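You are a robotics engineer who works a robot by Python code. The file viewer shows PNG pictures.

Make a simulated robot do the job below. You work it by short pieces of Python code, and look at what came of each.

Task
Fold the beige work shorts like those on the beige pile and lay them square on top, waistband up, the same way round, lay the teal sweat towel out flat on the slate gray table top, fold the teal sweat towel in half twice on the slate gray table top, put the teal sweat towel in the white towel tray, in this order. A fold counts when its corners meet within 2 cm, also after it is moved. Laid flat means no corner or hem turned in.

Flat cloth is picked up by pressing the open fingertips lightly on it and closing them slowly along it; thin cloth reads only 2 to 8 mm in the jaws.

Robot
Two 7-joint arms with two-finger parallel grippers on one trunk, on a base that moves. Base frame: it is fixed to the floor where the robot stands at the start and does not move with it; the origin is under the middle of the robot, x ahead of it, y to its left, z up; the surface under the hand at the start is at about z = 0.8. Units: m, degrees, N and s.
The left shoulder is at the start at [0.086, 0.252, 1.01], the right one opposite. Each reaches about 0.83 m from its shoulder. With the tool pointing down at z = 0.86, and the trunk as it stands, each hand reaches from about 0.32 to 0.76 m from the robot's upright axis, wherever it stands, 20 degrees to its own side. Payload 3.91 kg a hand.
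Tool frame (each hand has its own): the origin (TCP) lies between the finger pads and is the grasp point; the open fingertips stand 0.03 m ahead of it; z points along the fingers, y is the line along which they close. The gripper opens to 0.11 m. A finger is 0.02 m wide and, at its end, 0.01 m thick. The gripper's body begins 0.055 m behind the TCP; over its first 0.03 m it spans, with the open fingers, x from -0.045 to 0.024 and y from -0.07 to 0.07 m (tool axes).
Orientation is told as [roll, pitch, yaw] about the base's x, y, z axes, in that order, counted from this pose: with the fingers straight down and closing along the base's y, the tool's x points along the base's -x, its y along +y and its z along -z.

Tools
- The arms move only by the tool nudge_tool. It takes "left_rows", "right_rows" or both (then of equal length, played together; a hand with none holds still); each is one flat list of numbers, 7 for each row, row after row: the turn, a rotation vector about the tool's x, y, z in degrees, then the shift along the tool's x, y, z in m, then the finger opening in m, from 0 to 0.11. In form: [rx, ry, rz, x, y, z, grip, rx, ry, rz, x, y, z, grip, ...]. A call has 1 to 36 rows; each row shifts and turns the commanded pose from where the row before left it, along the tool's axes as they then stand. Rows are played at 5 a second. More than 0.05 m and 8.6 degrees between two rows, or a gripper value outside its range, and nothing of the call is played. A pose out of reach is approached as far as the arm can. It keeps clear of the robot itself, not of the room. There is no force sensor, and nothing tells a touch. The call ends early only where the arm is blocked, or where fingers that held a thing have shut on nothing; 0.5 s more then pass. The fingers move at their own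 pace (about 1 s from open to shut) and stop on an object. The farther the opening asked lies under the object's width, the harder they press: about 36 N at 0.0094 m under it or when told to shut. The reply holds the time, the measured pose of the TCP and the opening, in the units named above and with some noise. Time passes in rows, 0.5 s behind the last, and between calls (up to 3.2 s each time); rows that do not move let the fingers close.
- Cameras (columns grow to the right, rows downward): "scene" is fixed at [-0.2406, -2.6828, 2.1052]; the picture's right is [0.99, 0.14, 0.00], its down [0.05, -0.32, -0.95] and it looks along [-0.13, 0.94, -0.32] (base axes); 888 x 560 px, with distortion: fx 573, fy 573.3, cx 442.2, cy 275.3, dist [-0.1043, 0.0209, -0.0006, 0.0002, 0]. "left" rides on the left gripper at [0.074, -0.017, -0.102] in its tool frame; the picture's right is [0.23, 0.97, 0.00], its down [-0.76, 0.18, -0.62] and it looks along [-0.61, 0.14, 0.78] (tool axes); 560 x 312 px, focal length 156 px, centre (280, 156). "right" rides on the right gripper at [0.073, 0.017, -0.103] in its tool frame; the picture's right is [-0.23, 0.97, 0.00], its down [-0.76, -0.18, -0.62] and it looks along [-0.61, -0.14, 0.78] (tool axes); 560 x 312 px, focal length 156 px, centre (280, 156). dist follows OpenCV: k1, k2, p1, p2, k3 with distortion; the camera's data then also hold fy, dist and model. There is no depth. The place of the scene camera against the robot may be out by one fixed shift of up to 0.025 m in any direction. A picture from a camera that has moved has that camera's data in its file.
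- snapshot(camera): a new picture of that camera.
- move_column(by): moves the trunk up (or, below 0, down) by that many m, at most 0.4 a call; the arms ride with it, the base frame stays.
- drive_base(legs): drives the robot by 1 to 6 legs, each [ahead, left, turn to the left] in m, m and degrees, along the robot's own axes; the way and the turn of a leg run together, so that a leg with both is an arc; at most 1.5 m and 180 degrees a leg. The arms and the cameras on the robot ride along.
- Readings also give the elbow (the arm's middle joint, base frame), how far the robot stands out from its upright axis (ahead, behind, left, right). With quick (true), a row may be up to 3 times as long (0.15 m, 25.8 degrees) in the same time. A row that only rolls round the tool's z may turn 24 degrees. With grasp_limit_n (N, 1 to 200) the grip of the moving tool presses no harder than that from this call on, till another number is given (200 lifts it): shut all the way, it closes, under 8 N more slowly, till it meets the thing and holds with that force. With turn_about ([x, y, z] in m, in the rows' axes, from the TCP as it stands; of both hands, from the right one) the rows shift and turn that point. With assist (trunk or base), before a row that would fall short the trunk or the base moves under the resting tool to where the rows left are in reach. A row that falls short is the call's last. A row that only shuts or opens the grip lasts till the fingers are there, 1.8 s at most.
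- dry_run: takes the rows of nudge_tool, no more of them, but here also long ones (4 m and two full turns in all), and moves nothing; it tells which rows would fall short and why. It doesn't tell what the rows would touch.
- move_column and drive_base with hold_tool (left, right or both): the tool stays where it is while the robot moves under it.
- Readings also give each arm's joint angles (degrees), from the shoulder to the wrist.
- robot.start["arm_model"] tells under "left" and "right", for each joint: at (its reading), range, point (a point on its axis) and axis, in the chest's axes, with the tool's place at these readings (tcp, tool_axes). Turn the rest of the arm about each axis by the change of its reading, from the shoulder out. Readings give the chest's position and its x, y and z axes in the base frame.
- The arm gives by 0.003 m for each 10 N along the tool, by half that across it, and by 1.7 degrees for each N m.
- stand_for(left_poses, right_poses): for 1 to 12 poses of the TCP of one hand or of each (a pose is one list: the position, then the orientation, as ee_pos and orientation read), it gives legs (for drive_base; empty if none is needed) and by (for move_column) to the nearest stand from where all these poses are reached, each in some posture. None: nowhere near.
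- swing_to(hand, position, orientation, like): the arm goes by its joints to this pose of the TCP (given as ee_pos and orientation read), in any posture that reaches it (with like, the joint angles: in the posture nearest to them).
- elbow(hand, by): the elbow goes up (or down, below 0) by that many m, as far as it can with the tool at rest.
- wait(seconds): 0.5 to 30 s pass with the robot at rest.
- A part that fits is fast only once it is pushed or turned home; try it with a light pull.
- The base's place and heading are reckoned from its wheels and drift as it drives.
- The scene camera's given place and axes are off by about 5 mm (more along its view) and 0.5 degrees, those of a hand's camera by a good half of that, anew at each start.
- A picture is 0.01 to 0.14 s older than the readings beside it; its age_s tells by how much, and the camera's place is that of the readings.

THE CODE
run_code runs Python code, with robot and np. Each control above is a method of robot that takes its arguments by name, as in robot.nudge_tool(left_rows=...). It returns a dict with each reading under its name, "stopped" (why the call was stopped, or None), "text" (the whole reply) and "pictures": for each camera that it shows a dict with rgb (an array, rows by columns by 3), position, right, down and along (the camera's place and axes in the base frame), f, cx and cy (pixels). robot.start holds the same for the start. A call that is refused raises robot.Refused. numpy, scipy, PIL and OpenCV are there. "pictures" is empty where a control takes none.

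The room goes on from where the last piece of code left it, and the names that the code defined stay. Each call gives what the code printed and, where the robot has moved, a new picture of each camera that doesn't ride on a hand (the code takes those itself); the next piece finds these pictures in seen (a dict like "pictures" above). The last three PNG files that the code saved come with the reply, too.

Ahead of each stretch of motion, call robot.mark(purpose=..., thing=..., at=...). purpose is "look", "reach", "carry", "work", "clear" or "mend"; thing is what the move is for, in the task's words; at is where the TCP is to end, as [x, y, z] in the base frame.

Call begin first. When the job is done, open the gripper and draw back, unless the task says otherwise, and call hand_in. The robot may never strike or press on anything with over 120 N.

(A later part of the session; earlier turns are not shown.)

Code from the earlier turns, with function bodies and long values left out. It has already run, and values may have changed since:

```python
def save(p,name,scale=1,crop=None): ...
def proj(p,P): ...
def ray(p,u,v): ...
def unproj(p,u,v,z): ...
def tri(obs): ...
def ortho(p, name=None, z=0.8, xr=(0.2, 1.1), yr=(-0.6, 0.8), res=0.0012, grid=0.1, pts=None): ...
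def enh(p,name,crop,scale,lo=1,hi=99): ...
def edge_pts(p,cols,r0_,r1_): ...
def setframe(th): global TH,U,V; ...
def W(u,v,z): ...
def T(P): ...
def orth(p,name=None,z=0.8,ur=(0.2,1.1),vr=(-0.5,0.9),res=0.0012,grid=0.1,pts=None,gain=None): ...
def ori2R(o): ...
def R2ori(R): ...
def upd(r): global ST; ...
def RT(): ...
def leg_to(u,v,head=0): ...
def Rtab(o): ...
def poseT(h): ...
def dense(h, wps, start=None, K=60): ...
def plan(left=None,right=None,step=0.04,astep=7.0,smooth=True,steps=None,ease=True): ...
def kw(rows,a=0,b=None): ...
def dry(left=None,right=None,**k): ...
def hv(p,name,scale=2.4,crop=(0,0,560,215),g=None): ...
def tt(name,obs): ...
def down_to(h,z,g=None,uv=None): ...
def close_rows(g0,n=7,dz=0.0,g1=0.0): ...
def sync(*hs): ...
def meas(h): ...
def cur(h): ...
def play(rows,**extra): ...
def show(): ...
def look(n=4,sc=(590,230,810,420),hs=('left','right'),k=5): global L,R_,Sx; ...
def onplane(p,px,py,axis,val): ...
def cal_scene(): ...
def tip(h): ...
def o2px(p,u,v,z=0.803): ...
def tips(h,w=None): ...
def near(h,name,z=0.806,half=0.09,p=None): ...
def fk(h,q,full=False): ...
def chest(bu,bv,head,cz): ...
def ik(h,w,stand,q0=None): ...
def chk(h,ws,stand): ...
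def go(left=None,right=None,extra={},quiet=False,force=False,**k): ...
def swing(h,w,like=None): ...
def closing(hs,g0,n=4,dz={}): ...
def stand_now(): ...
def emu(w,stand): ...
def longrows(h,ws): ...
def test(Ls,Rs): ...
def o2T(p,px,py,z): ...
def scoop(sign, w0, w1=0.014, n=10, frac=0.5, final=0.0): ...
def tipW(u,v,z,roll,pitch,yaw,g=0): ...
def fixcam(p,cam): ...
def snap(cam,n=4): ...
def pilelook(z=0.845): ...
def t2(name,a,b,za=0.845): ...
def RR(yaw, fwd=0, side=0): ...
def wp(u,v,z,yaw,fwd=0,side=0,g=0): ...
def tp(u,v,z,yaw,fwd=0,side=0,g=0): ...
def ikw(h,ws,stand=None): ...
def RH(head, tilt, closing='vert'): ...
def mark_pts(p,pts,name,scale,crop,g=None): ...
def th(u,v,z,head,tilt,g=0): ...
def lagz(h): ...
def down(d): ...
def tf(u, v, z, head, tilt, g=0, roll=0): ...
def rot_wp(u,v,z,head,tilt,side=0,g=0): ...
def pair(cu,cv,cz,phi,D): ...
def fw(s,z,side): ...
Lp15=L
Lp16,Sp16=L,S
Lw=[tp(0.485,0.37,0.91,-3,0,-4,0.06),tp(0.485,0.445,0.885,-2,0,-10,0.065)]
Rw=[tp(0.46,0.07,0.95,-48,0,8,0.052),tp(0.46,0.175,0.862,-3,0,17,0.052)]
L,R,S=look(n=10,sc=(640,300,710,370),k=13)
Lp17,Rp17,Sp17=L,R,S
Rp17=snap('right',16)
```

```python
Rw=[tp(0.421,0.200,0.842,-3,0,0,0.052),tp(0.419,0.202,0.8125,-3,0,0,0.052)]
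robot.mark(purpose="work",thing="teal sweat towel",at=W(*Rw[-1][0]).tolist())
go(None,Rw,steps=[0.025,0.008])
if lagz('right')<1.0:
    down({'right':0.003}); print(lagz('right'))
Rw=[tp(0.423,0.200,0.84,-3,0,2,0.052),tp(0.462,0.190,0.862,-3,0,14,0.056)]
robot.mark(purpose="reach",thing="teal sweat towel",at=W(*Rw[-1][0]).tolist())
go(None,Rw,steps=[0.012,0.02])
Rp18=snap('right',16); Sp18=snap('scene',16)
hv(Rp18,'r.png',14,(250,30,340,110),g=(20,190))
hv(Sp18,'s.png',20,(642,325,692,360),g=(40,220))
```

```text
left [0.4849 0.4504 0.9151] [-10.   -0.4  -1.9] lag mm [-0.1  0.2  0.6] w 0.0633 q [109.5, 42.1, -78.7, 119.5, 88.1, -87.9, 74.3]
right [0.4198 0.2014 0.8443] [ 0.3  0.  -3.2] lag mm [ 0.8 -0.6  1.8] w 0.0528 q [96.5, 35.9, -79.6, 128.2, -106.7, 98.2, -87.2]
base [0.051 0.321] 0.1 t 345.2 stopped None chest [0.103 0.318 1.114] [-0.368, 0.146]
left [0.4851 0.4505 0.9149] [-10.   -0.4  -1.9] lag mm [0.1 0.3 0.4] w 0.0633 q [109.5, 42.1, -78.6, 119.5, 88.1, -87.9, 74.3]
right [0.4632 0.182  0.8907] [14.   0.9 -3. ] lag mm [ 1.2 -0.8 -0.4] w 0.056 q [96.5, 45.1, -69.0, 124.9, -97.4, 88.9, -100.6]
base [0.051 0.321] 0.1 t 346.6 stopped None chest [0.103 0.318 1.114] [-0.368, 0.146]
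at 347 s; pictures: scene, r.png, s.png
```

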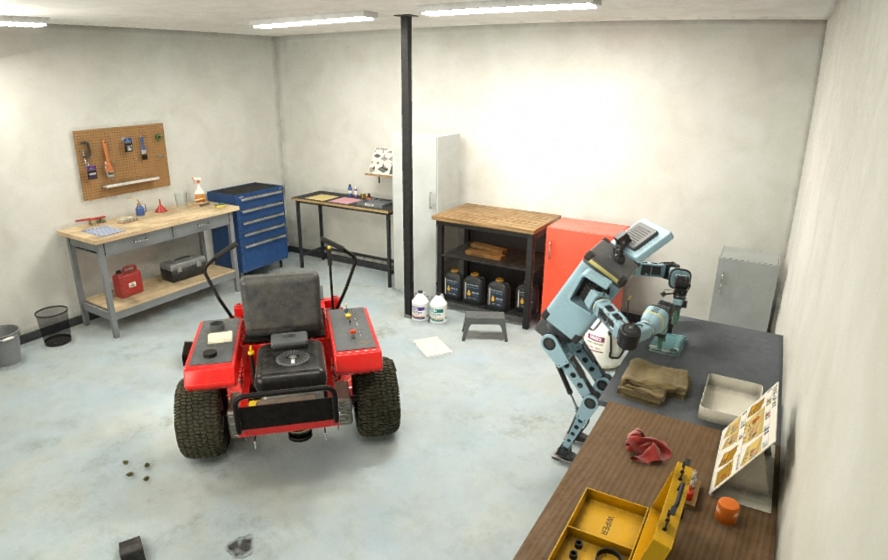

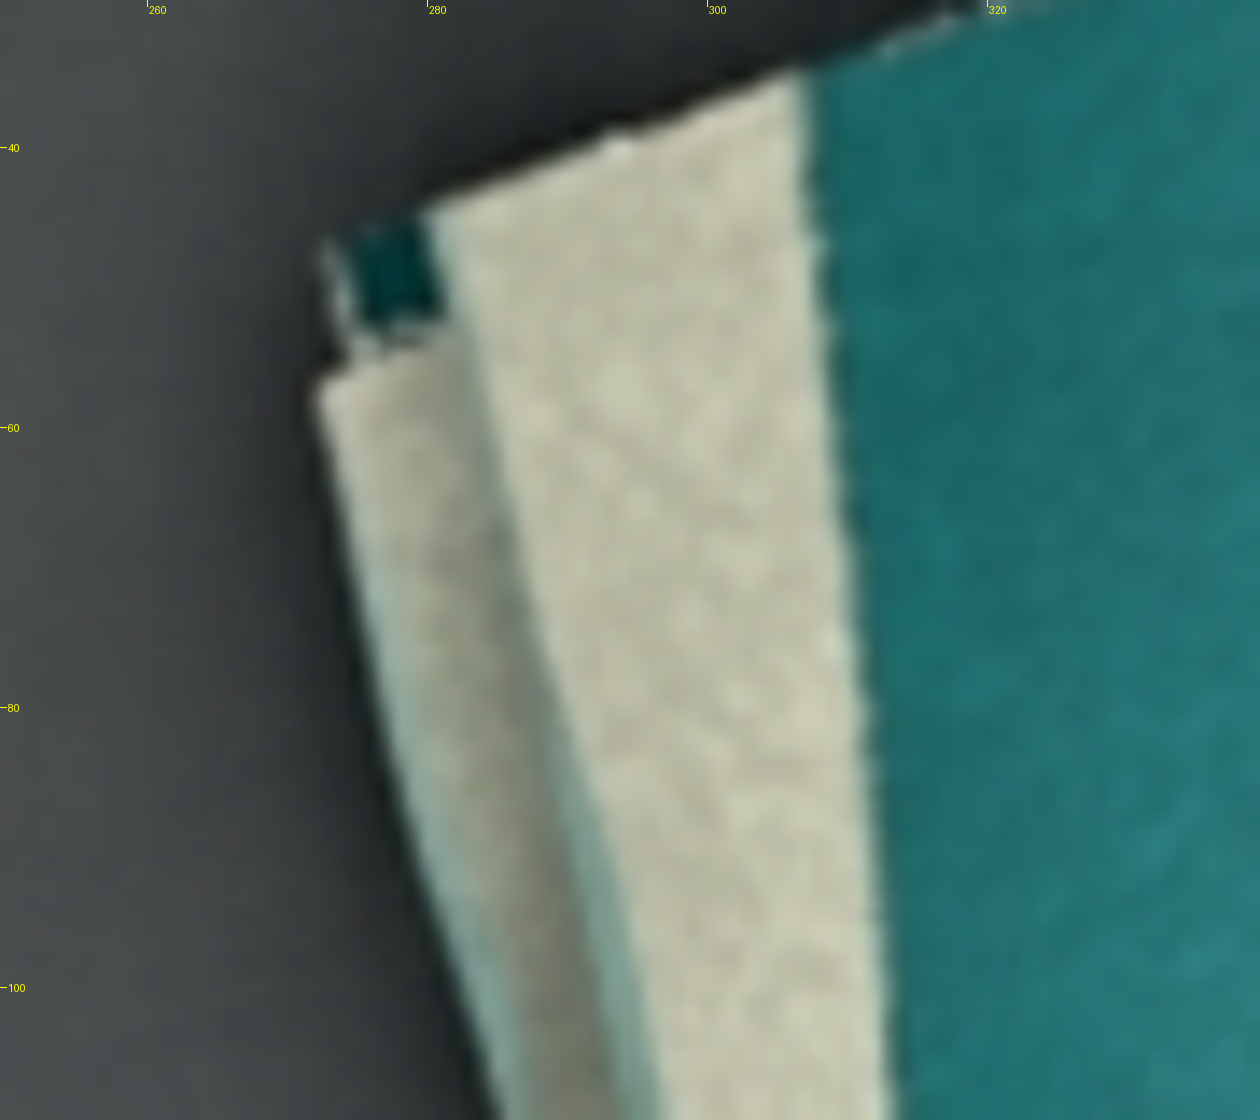

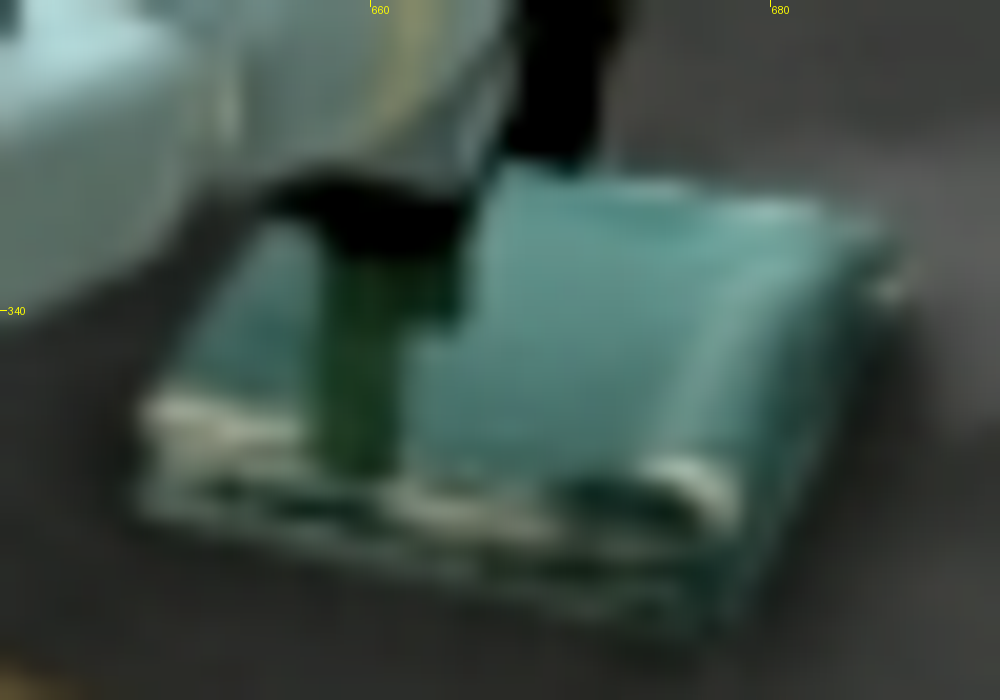

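```python
print('C1',o2T(Rp18,273,47.5,0.803),'C3',o2T(Rp18,280.5,44.5,0.819),'C4',o2T(Rp18,272,57.5,0.810))
Lg=tp(0.482,0.4405,0.8055,-2,0,-7,0.066); Rg=tp(0.465,0.2265,0.812,-3,0,13,0.062)
Lc=tp(0.481,0.415,0.809,-2,0,-7,0.01); Rc=tp(0.466,0.251,0.815,-3,0,13,0.01)
Lu=tp(0.58,0.412,0.95,-2,5,-9,0.01); Ru=tp(0.565,0.254,0.955,-3,5,14,0.01)
print(test([Lg,Lc,Lu],[Rg,Rc,Ru]))
for st in [(0.10,-0.08,0,1.114),(0.10,-0.12,0,1.114),(0.08,-0.16,0,1.114)]:
    print(st)
    for f in (10,):
        Lt=tp(0.807,-0.085,0.815,0,f,-9); Rt=tp(0.795,-0.245,0.82,0,f,14)
        ikw('left',[Lt],st); ikw('right',[Rt],st)
        e=lambda w: emu((*w[0],*R2ori(w[1]),0.01),st)
        print(test([Lu,e(Lt)],[Ru,e(Rt)]))
Sp=snap('scene',10); hv(Sp,'s.png',6,(540,350,700,470)); orth(Sp,'os.png',z=0.86,ur=(0.6,1.05),vr=(-0.42,0.1),res=0.0006,grid=0.05)
```

```text
C1 [0.401  0.2146 0.803 ] C3 [0.4001 0.2191 0.819 ] C4 [0.4084 0.2096 0.81  ]
every row is in reach
(0.1, -0.08, 0, 1.114)
   left [0.802, -0.08, 0.844, -9.0, -10.0, 0.0] ERR 6 [108, -11, -84, 20, 83, -70, 29] elb [0.48 0.08 1.06] wr [ 0.76 -0.05  1.03]
   right [0.79, -0.252, 0.849, 14.0, -10.0, -0.0] OK  [108, 22, -86, 53, -90, 70, -152] elb [ 0.48 -0.43  1.06] wr [ 0.76 -0.3   1.03]
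every row is in reach
(0.1, -0.12, 0, 1.114)
   left [0.802, -0.08, 0.844, -9.0, -10.0, 0.0] OK  [109, -4, -86, 26, 85, -72, 29] elb [0.49 0.08 1.06] wr [ 0.77 -0.05  1.03]
   right [0.79, -0.252, 0.849, 14.0, -10.0, -0.0] OK  [108, 17, -86, 51, -91, 70, -149] elb [ 0.49 -0.44  1.06] wr [ 0.76 -0.3   1.03]
every row is in reach
(0.08, -0.16, 0, 1.114)
   left [0.802, -0.08, 0.844, -9.0, -10.0, 0.0] ERR 4 [109, -3, -83, 20, 85, -71, 22] elb [0.47 0.04 1.06] wr [ 0.76 -0.05  1.03]
   right [0.79, -0.252, 0.849, 14.0, -10.0, -0.0] OK  [109, 6, -85, 35, -90, 70, -154] elb [ 0.47 -0.42  1.06] wr [ 0.76 -0.3   1.03]
every row is in reach
at 347 s; pictures: scene, s.png, os.png
```

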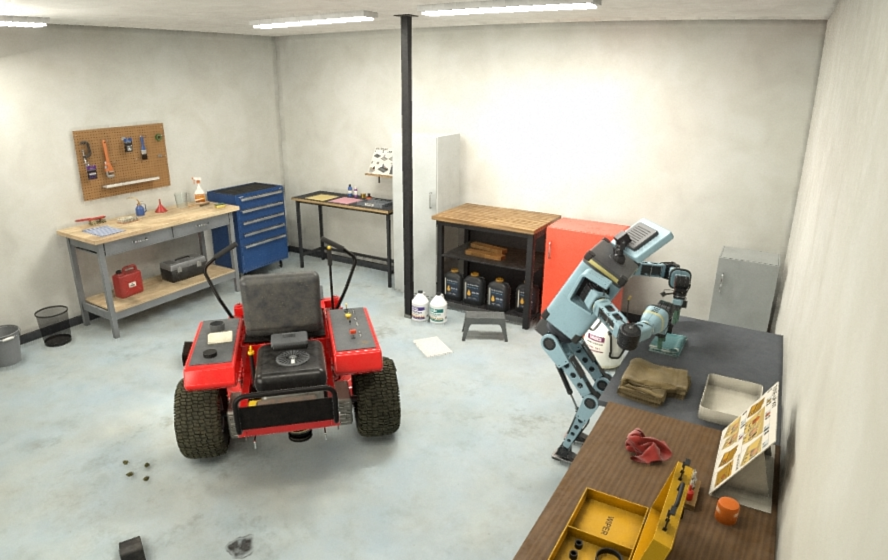

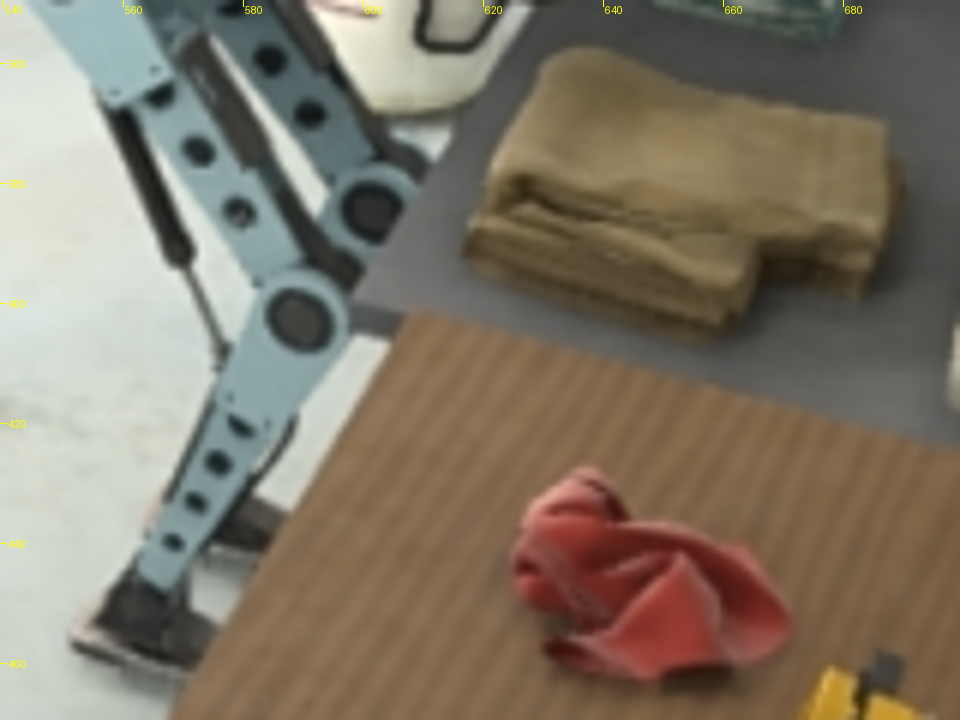

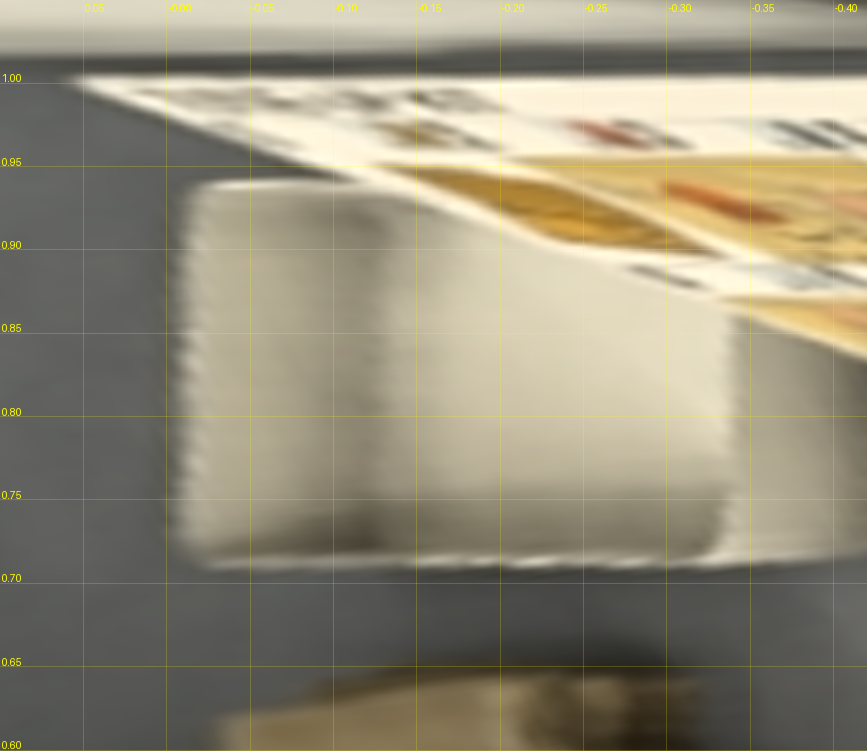

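```python
upd(robot.wait(seconds=1.0))
Lw=[tp(0.483,0.441,0.84,-2,0,-7,0.066),tp(0.482,0.4405,0.8075,-2,0,-7,0.066)]
Rw=[tp(0.465,0.224,0.842,-3,0,13,0.062),tp(0.465,0.2265,0.8115,-3,0,13,0.062)]
robot.mark(purpose="reach",thing="teal sweat towel",at=W(*Rw[-1][0]).tolist())
go(Lw,Rw,steps=[0.022,0.01])
L=near('left','ol.png',z=0.81,half=0.08); R=near('right','or.png',z=0.81,half=0.08); hv(R,'r.png',6,(190,30,380,190),g=(10,200))
```

```text
left [0.4823 0.4434 0.8378] [-7.  -0.1 -2. ] lag mm [ 0.3 -0.8  0.5] w 0.0665 q [103.4, 39.4, -85.4, 117.1, 78.1, -83.8, 74.8]
right [0.4653 0.2192 0.8406] [13.1  0.8 -3. ] lag mm [ 0.3 -0.6 -0.1] w 0.0609 q [93.5, 38.4, -75.1, 120.6, -105.5, 85.7, -98.4]
base [0.051 0.321] 0.1 t 349.2 stopped None chest [0.103 0.318 1.114] [-0.368, 0.146]
at 349 s; pictures: scene, ol.png, or.png, r.png
```

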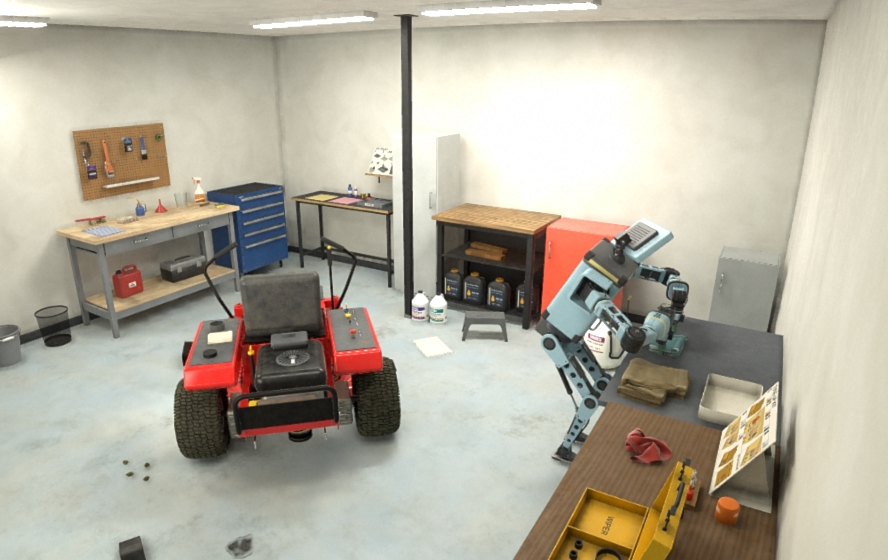

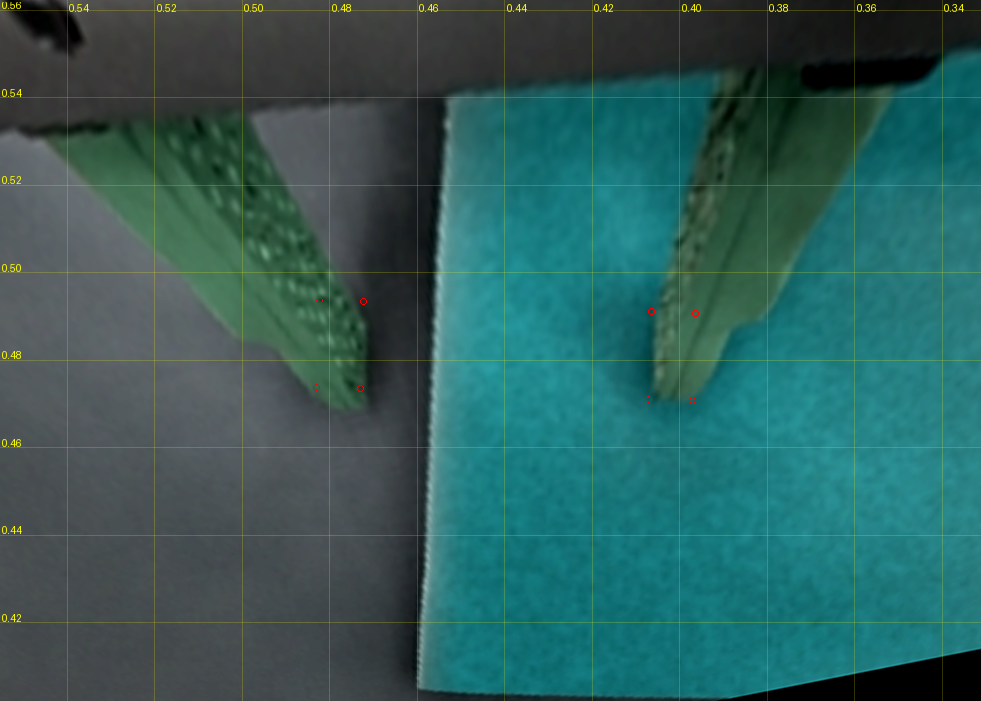

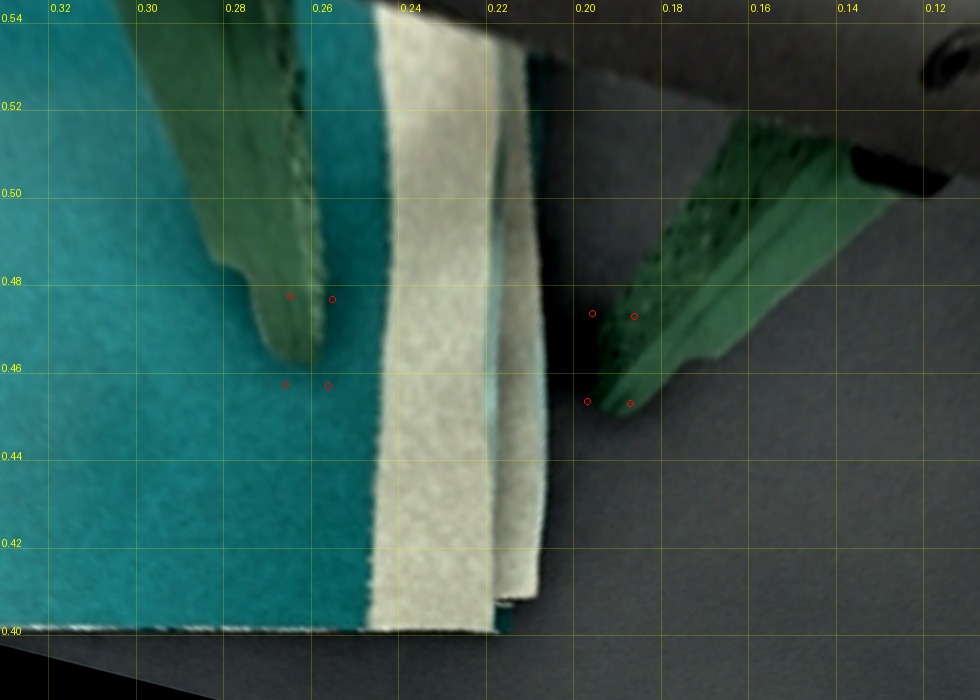

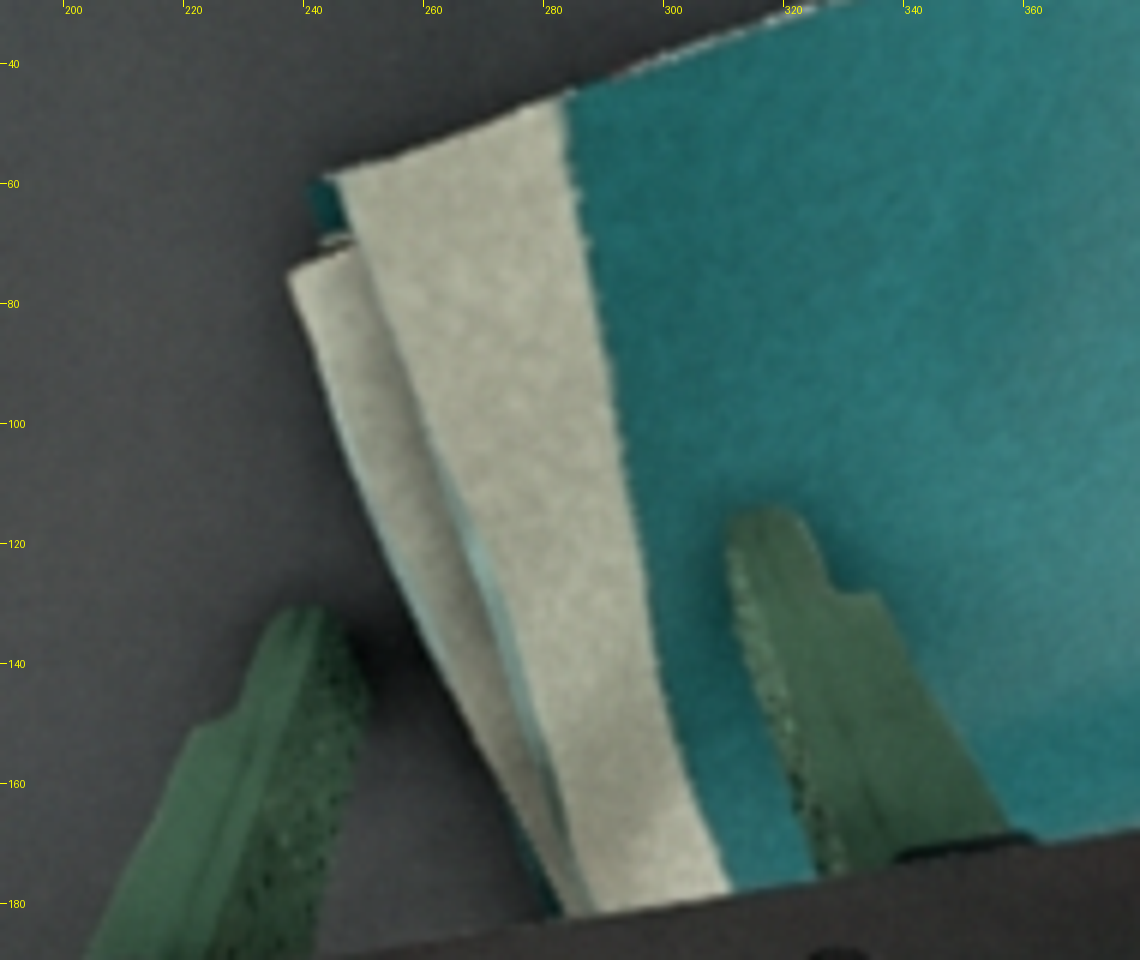

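```python
down({'left':0.0035,'right':0.003}); print(lagz('left'),lagz('right'))
d={h:0.002 for h in('left','right') if lagz(h)<1.2}
if d: down(d); print(lagz('left'),lagz('right'))
if lagz('left')>=1.0 and lagz('right')>=1.0:
    rl=scoop(-1,0.066,0.022,n=11,frac=0.5); rr=scoop(+1,0.062,0.018,n=11,frac=0.5); rr[:5,5]+=0.0008
    play({'left':rl,'right':rr})
show()
L=snap('left',8);R=snap('right',8); hv(L,'l.png',5,(150,20,400,200),g=(10,200)); hv(R,'r.png',5,(160,20,410,200),g=(10,200))
```

```text
1.823615450760263 2.768898056442981
left [0.4812 0.4216 0.84  ] [-7.2 -0.4 -1.9] lag mm [-0.  -0.7  3.5] w 0.0126 q [103.2, 35.9, -85.1, 116.2, 77.5, -84.5, 77.3]
right [0.4672 0.2413 0.8425] [13.4  0.7 -2.9] lag mm [ 1.  -0.7  3.7] w 0.0098 q [94.0, 34.5, -75.4, 118.7, -106.2, 86.2, -96.7]
base [0.051 0.321] 0.1 t 353.4 stopped None chest [0.103 0.317 1.114] [-0.368, 0.146]
at 353 s; pictures: scene, l.png, r.png
```

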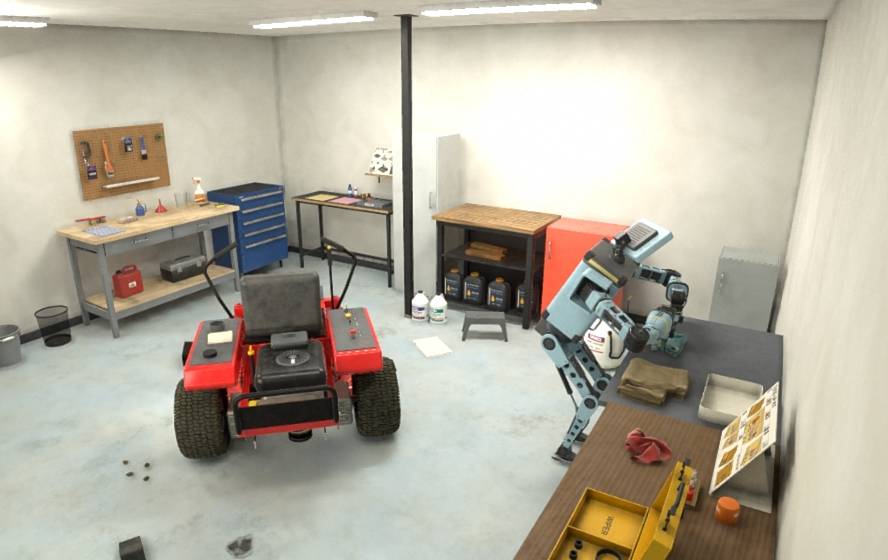

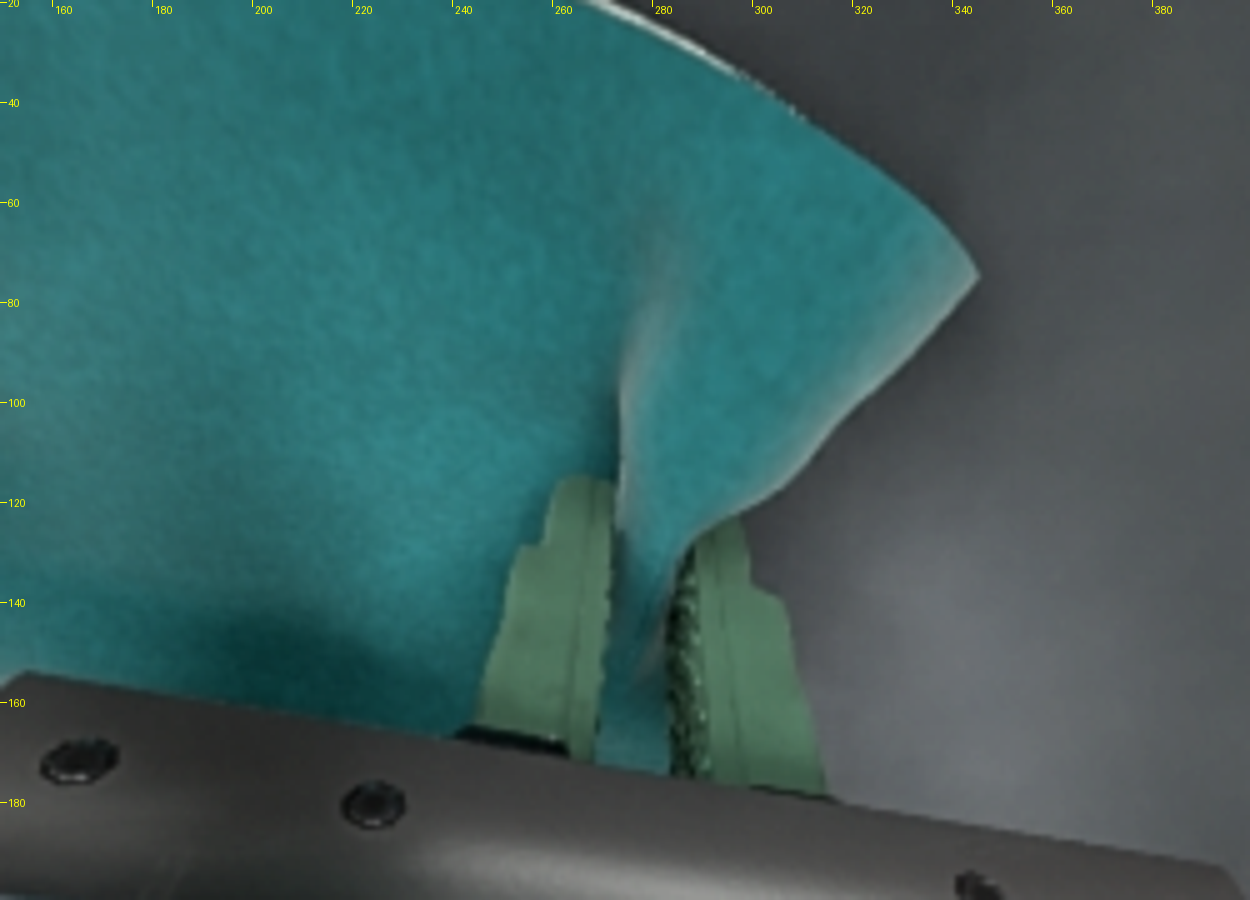

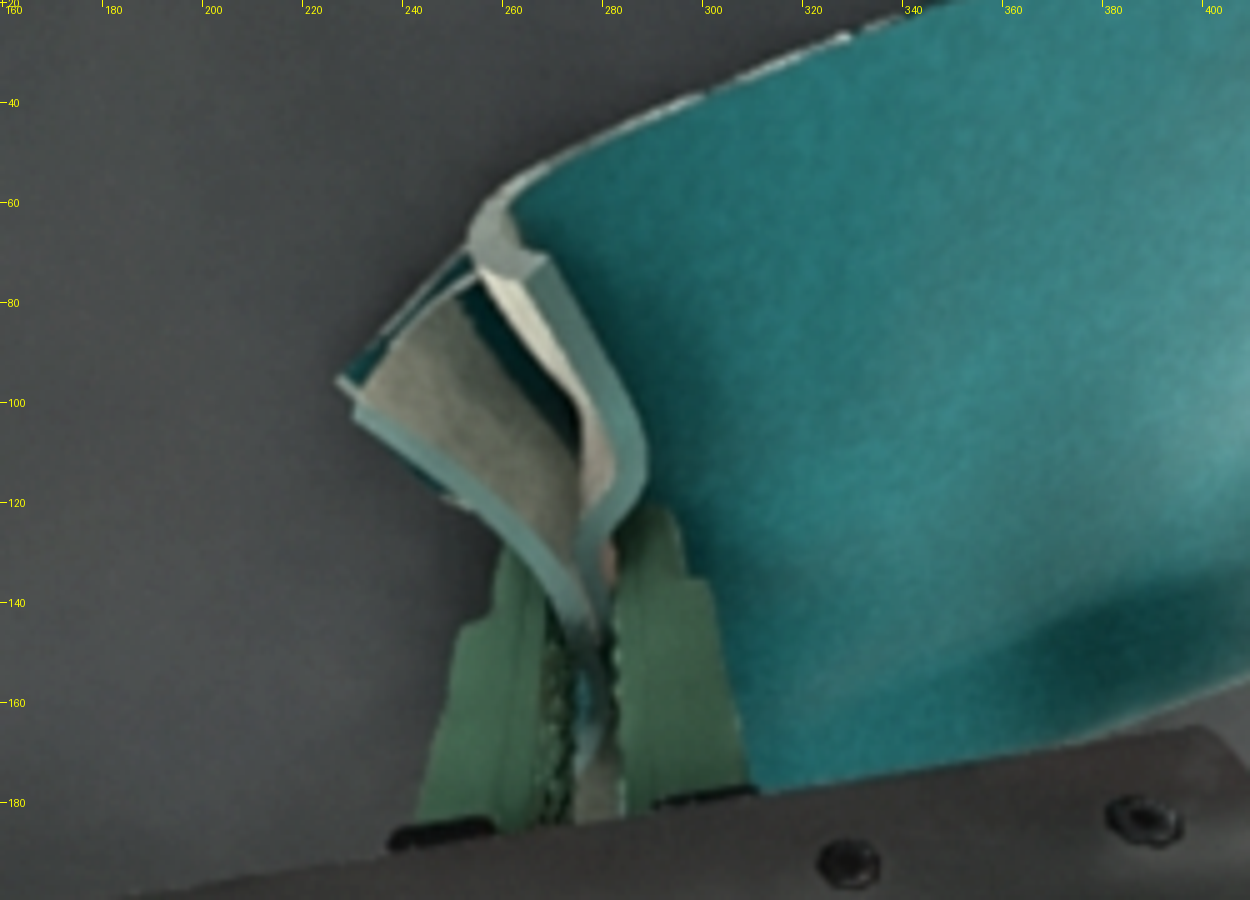

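```python
print(T(tip('left')),T(tip('right')))
Lw=[tp(0.483,0.415,0.835,-2,0,-7),tp(0.52,0.412,0.91,-2,2,-8),tp(0.62,0.405,0.965,-1,6,-9)]
Rw=[tp(0.469,0.251,0.841,-3,0,13),tp(0.507,0.249,0.915,-3,2,13),tp(0.610,0.243,0.969,-2,6,13)]
robot.mark(purpose="carry",thing="teal sweat towel",at=W(0.80,-0.245,0.85).tolist())
go(Lw,Rw,steps=[0.012,0.025,0.03])
L,R,S=look(n=8,sc=(640,280,740,370),k=10)
```

```text
[0.48128278 0.41786307 0.81023728] [0.46716554 0.24828035 0.8133189 ]
left [0.6176 0.4096 0.9946] [-8.9 -6.4 -0.9] lag mm [ 0.7 -0.1  0.1] w 0.0123 q [119.2, 25.8, -76.5, 88.5, 88.2, -92.5, 60.8]
right [0.6073 0.235  0.9977] [13.1 -5.5 -2.1] lag mm [ 0.4 -1.2 -0.4] w 0.0088 q [112.3, 25.9, -66.5, 91.7, -95.7, 96.2, -114.8]
base [0.051 0.321] 0.1 t 355.9 stopped None chest [0.103 0.318 1.115] [-0.368, 0.146]
at 356 s; pictures: scene, l.png, r.png, s.png
```

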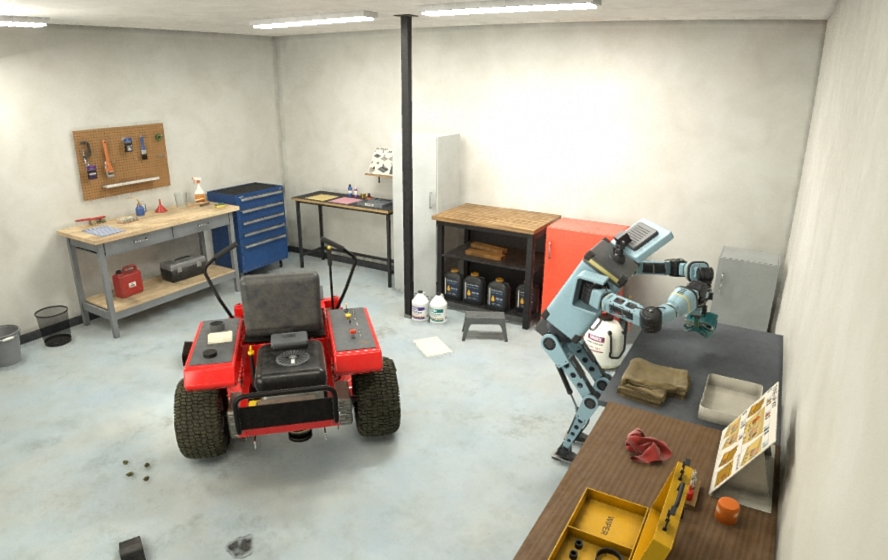

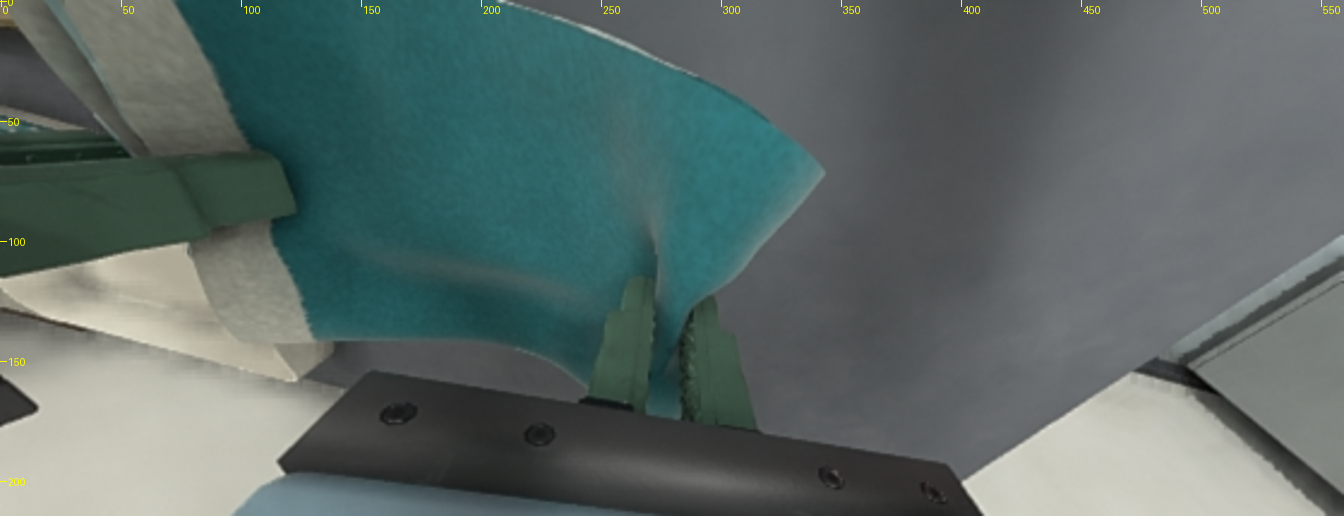

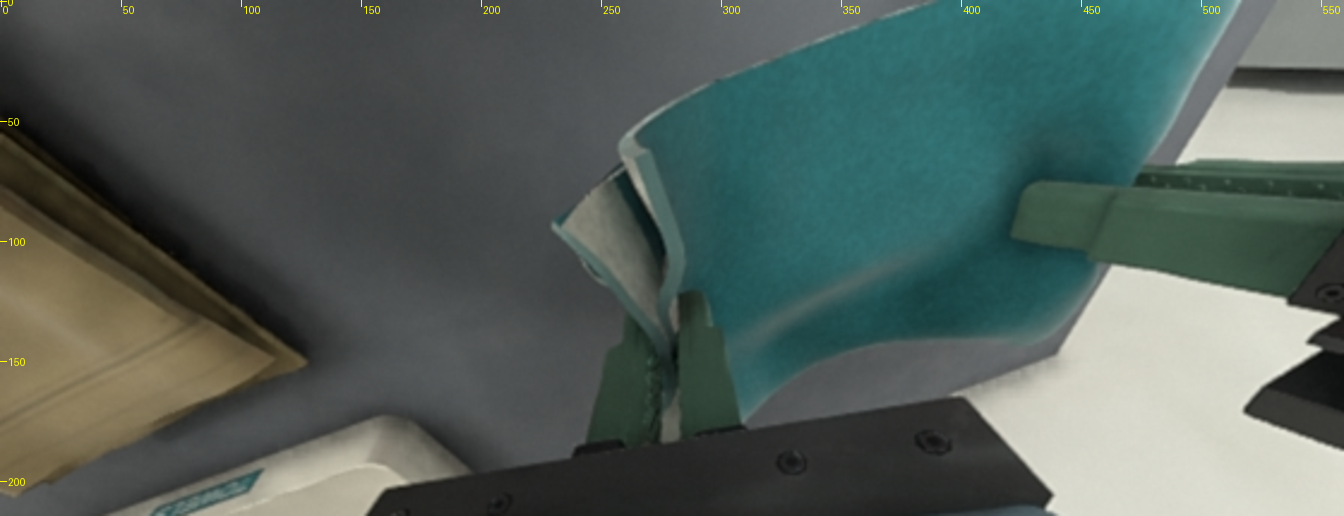

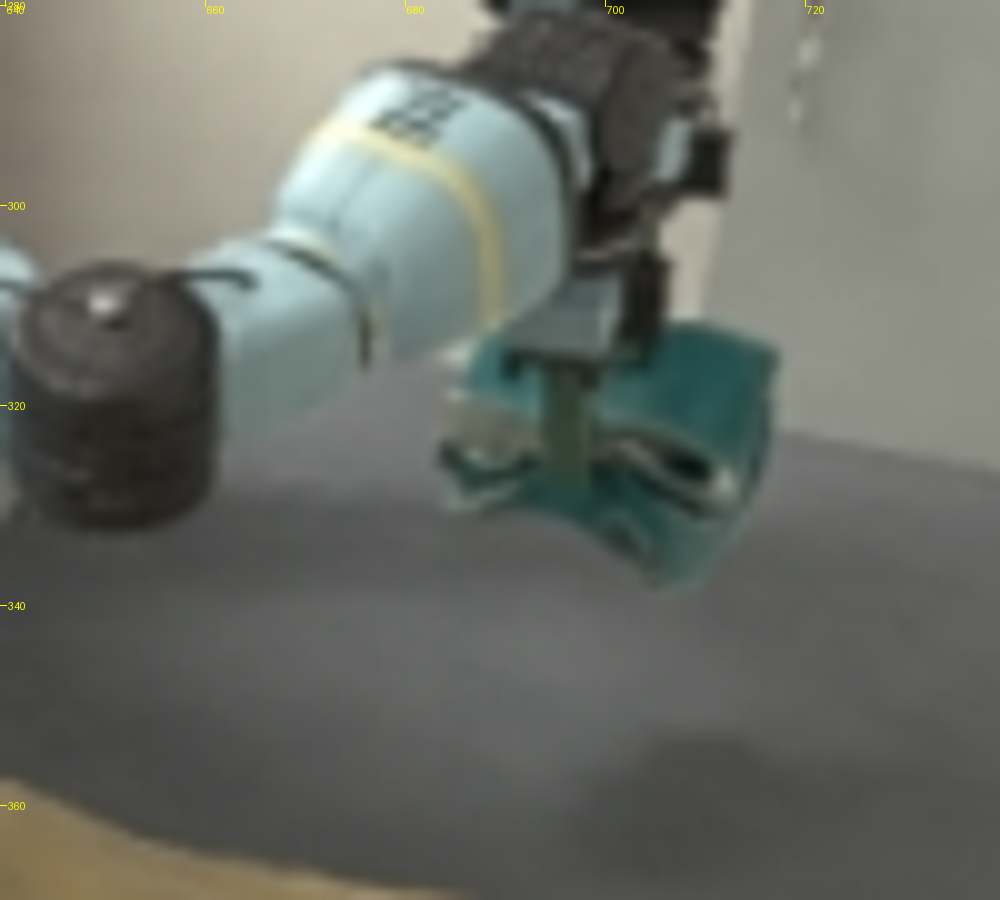

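```python
S=snap('scene',16); hv(S,'s0.png',22,(676,304,724,344),g=(30,200))
o,d=ray(S,706.5,338); o=T(o); d=T(d); print((o+d*(0.25-o[1])/d[1]).round(3))
robot.mark(purpose="carry",thing="teal sweat towel",at=W(0.80,-0.245,0.85).tolist())
r=upd(robot.drive_base(legs=[leg_to(0.115,-0.115,0.0)])); sync(); show(); print(r['text'][-300:])
L,R,S=look(n=8,sc=(640,300,790,440),k=7); Lp19,Rp19,Sp19=L,R,S
```

```text
[0.662 0.25  0.914]
left [ 0.6788 -0.0414  0.9943] [-8.9 -6.4 -1.6] lag mm [0. 0. 0.] w 0.0123 q [119.2, 25.9, -76.5, 88.7, 88.1, -92.5, 60.9]
right [ 0.6668 -0.216   0.9973] [13.1 -5.5 -2.9] lag mm [0. 0. 0.] w 0.0088 q [112.3, 25.8, -66.5, 91.7, -95.8, 96.2, -114.8]
base [ 0.114 -0.127] -0.6 t 360.8 stopped None chest [ 0.164 -0.127  1.114] [-0.369, 0.145]
right_elbow: [0.261, -0.6499, 1.078]
trunk travel left (down, up): [-0.369, 0.145]
robot x, y, heading: [0.0568, -0.1609, -22.9]
stands out: [0.61, 0.3, 0.44, 0.45]
chest position: [0.1037, -0.1794, 1.1144]
chest axes: [[0.8026, -0.3382, -0.4915], [0.388, 0.9216, -0.0005], [0.4531, -0.1903, 0.8709]]
at 361 s; pictures: scene, l.png, r.png, s.png
```

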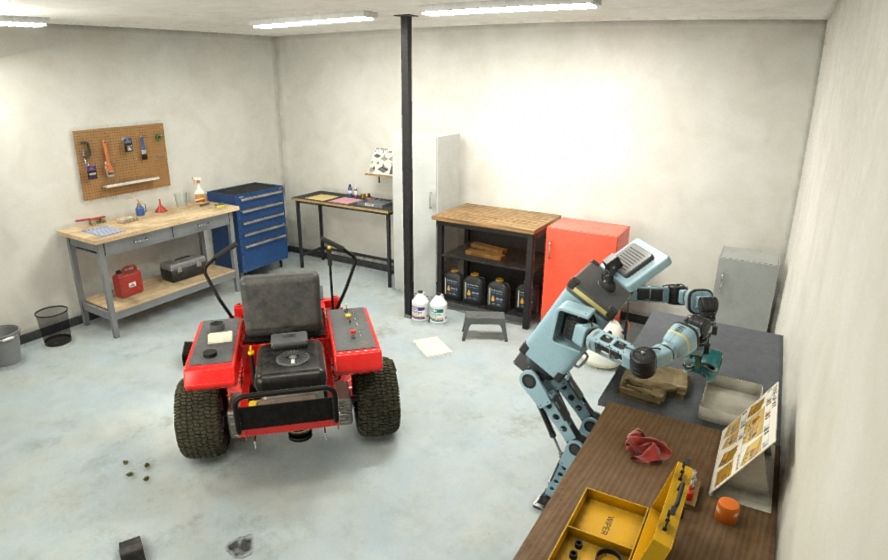

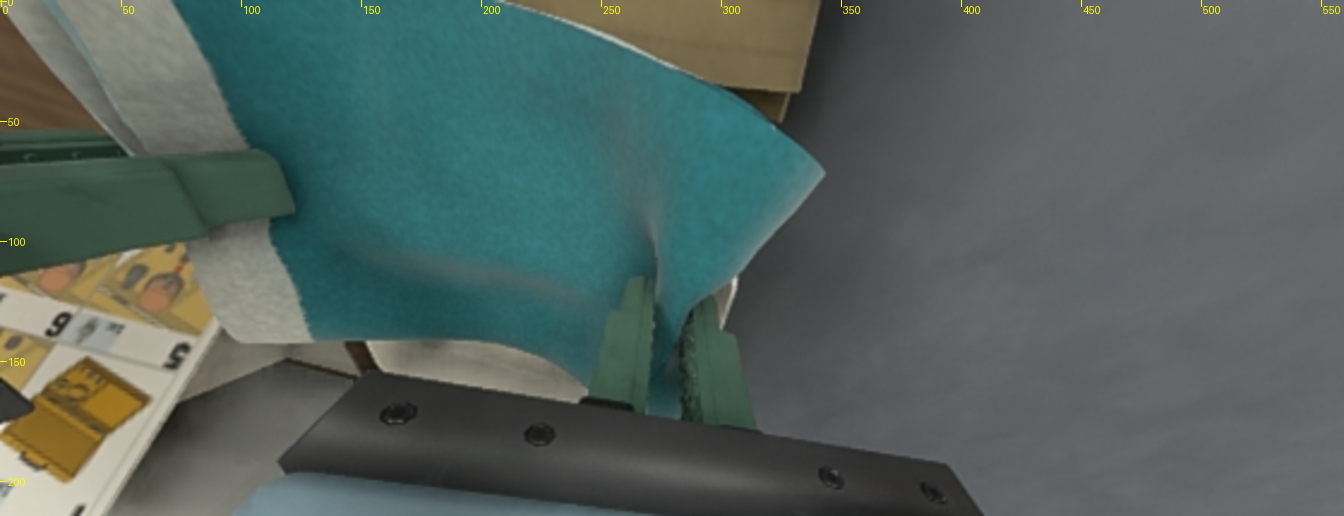

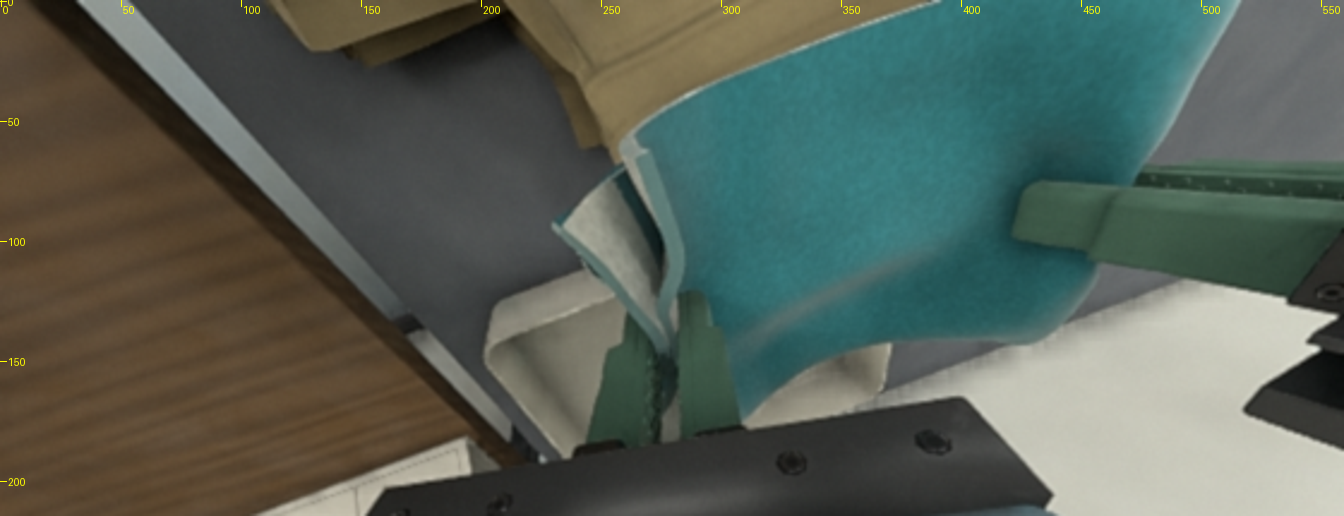

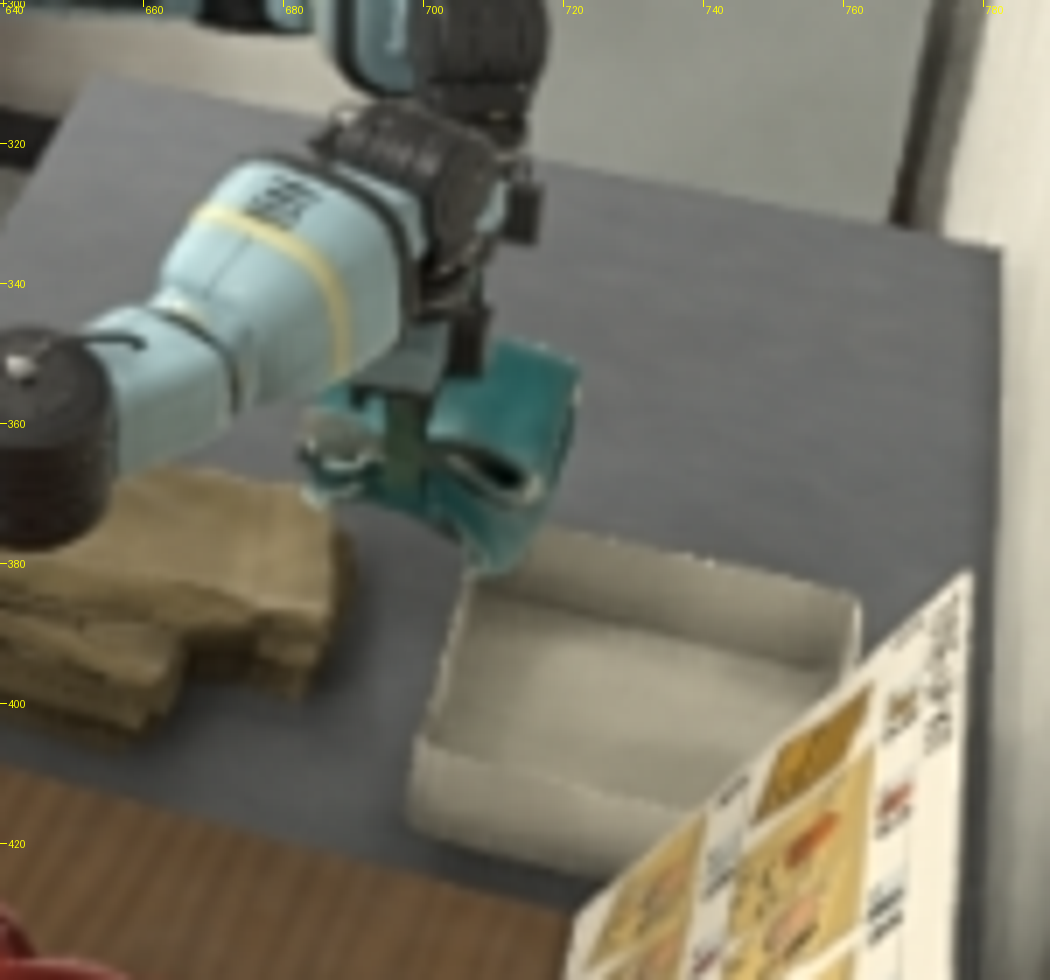

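```python
orth(Rp19,'or.png',z=0.86,ur=(0.62,1.0),vr=(-0.42,0.08),res=0.0005,grid=0.02,gain=(20,220))
orth(Lp19,'ol.png',z=0.86,ur=(0.62,1.0),vr=(-0.42,0.08),res=0.0005,grid=0.02,gain=(20,220))
S=snap('scene',16); hv(S,'s0.png',16,(676,340,740,400),g=(30,200))
tt('rim near-right',[(Rp19,203,145),(S,699.5,405)])
print('foot',o2T(Rp19,206,127,0.80),o2T(S,698.5,416,0.80))
print('pile corner by left',o2T(Lp19,333,38.5,0.868))
```

```text
rim near-right [ 0.714  -0.3292  0.8621] [0.0012, 0.0012]
foot [ 0.7163 -0.3311  0.8   ] [ 0.7162 -0.3113  0.8   ]
pile corner by left [ 0.6157 -0.0131  0.868 ]
at 361 s; pictures: or.png, ol.png, s0.png
```

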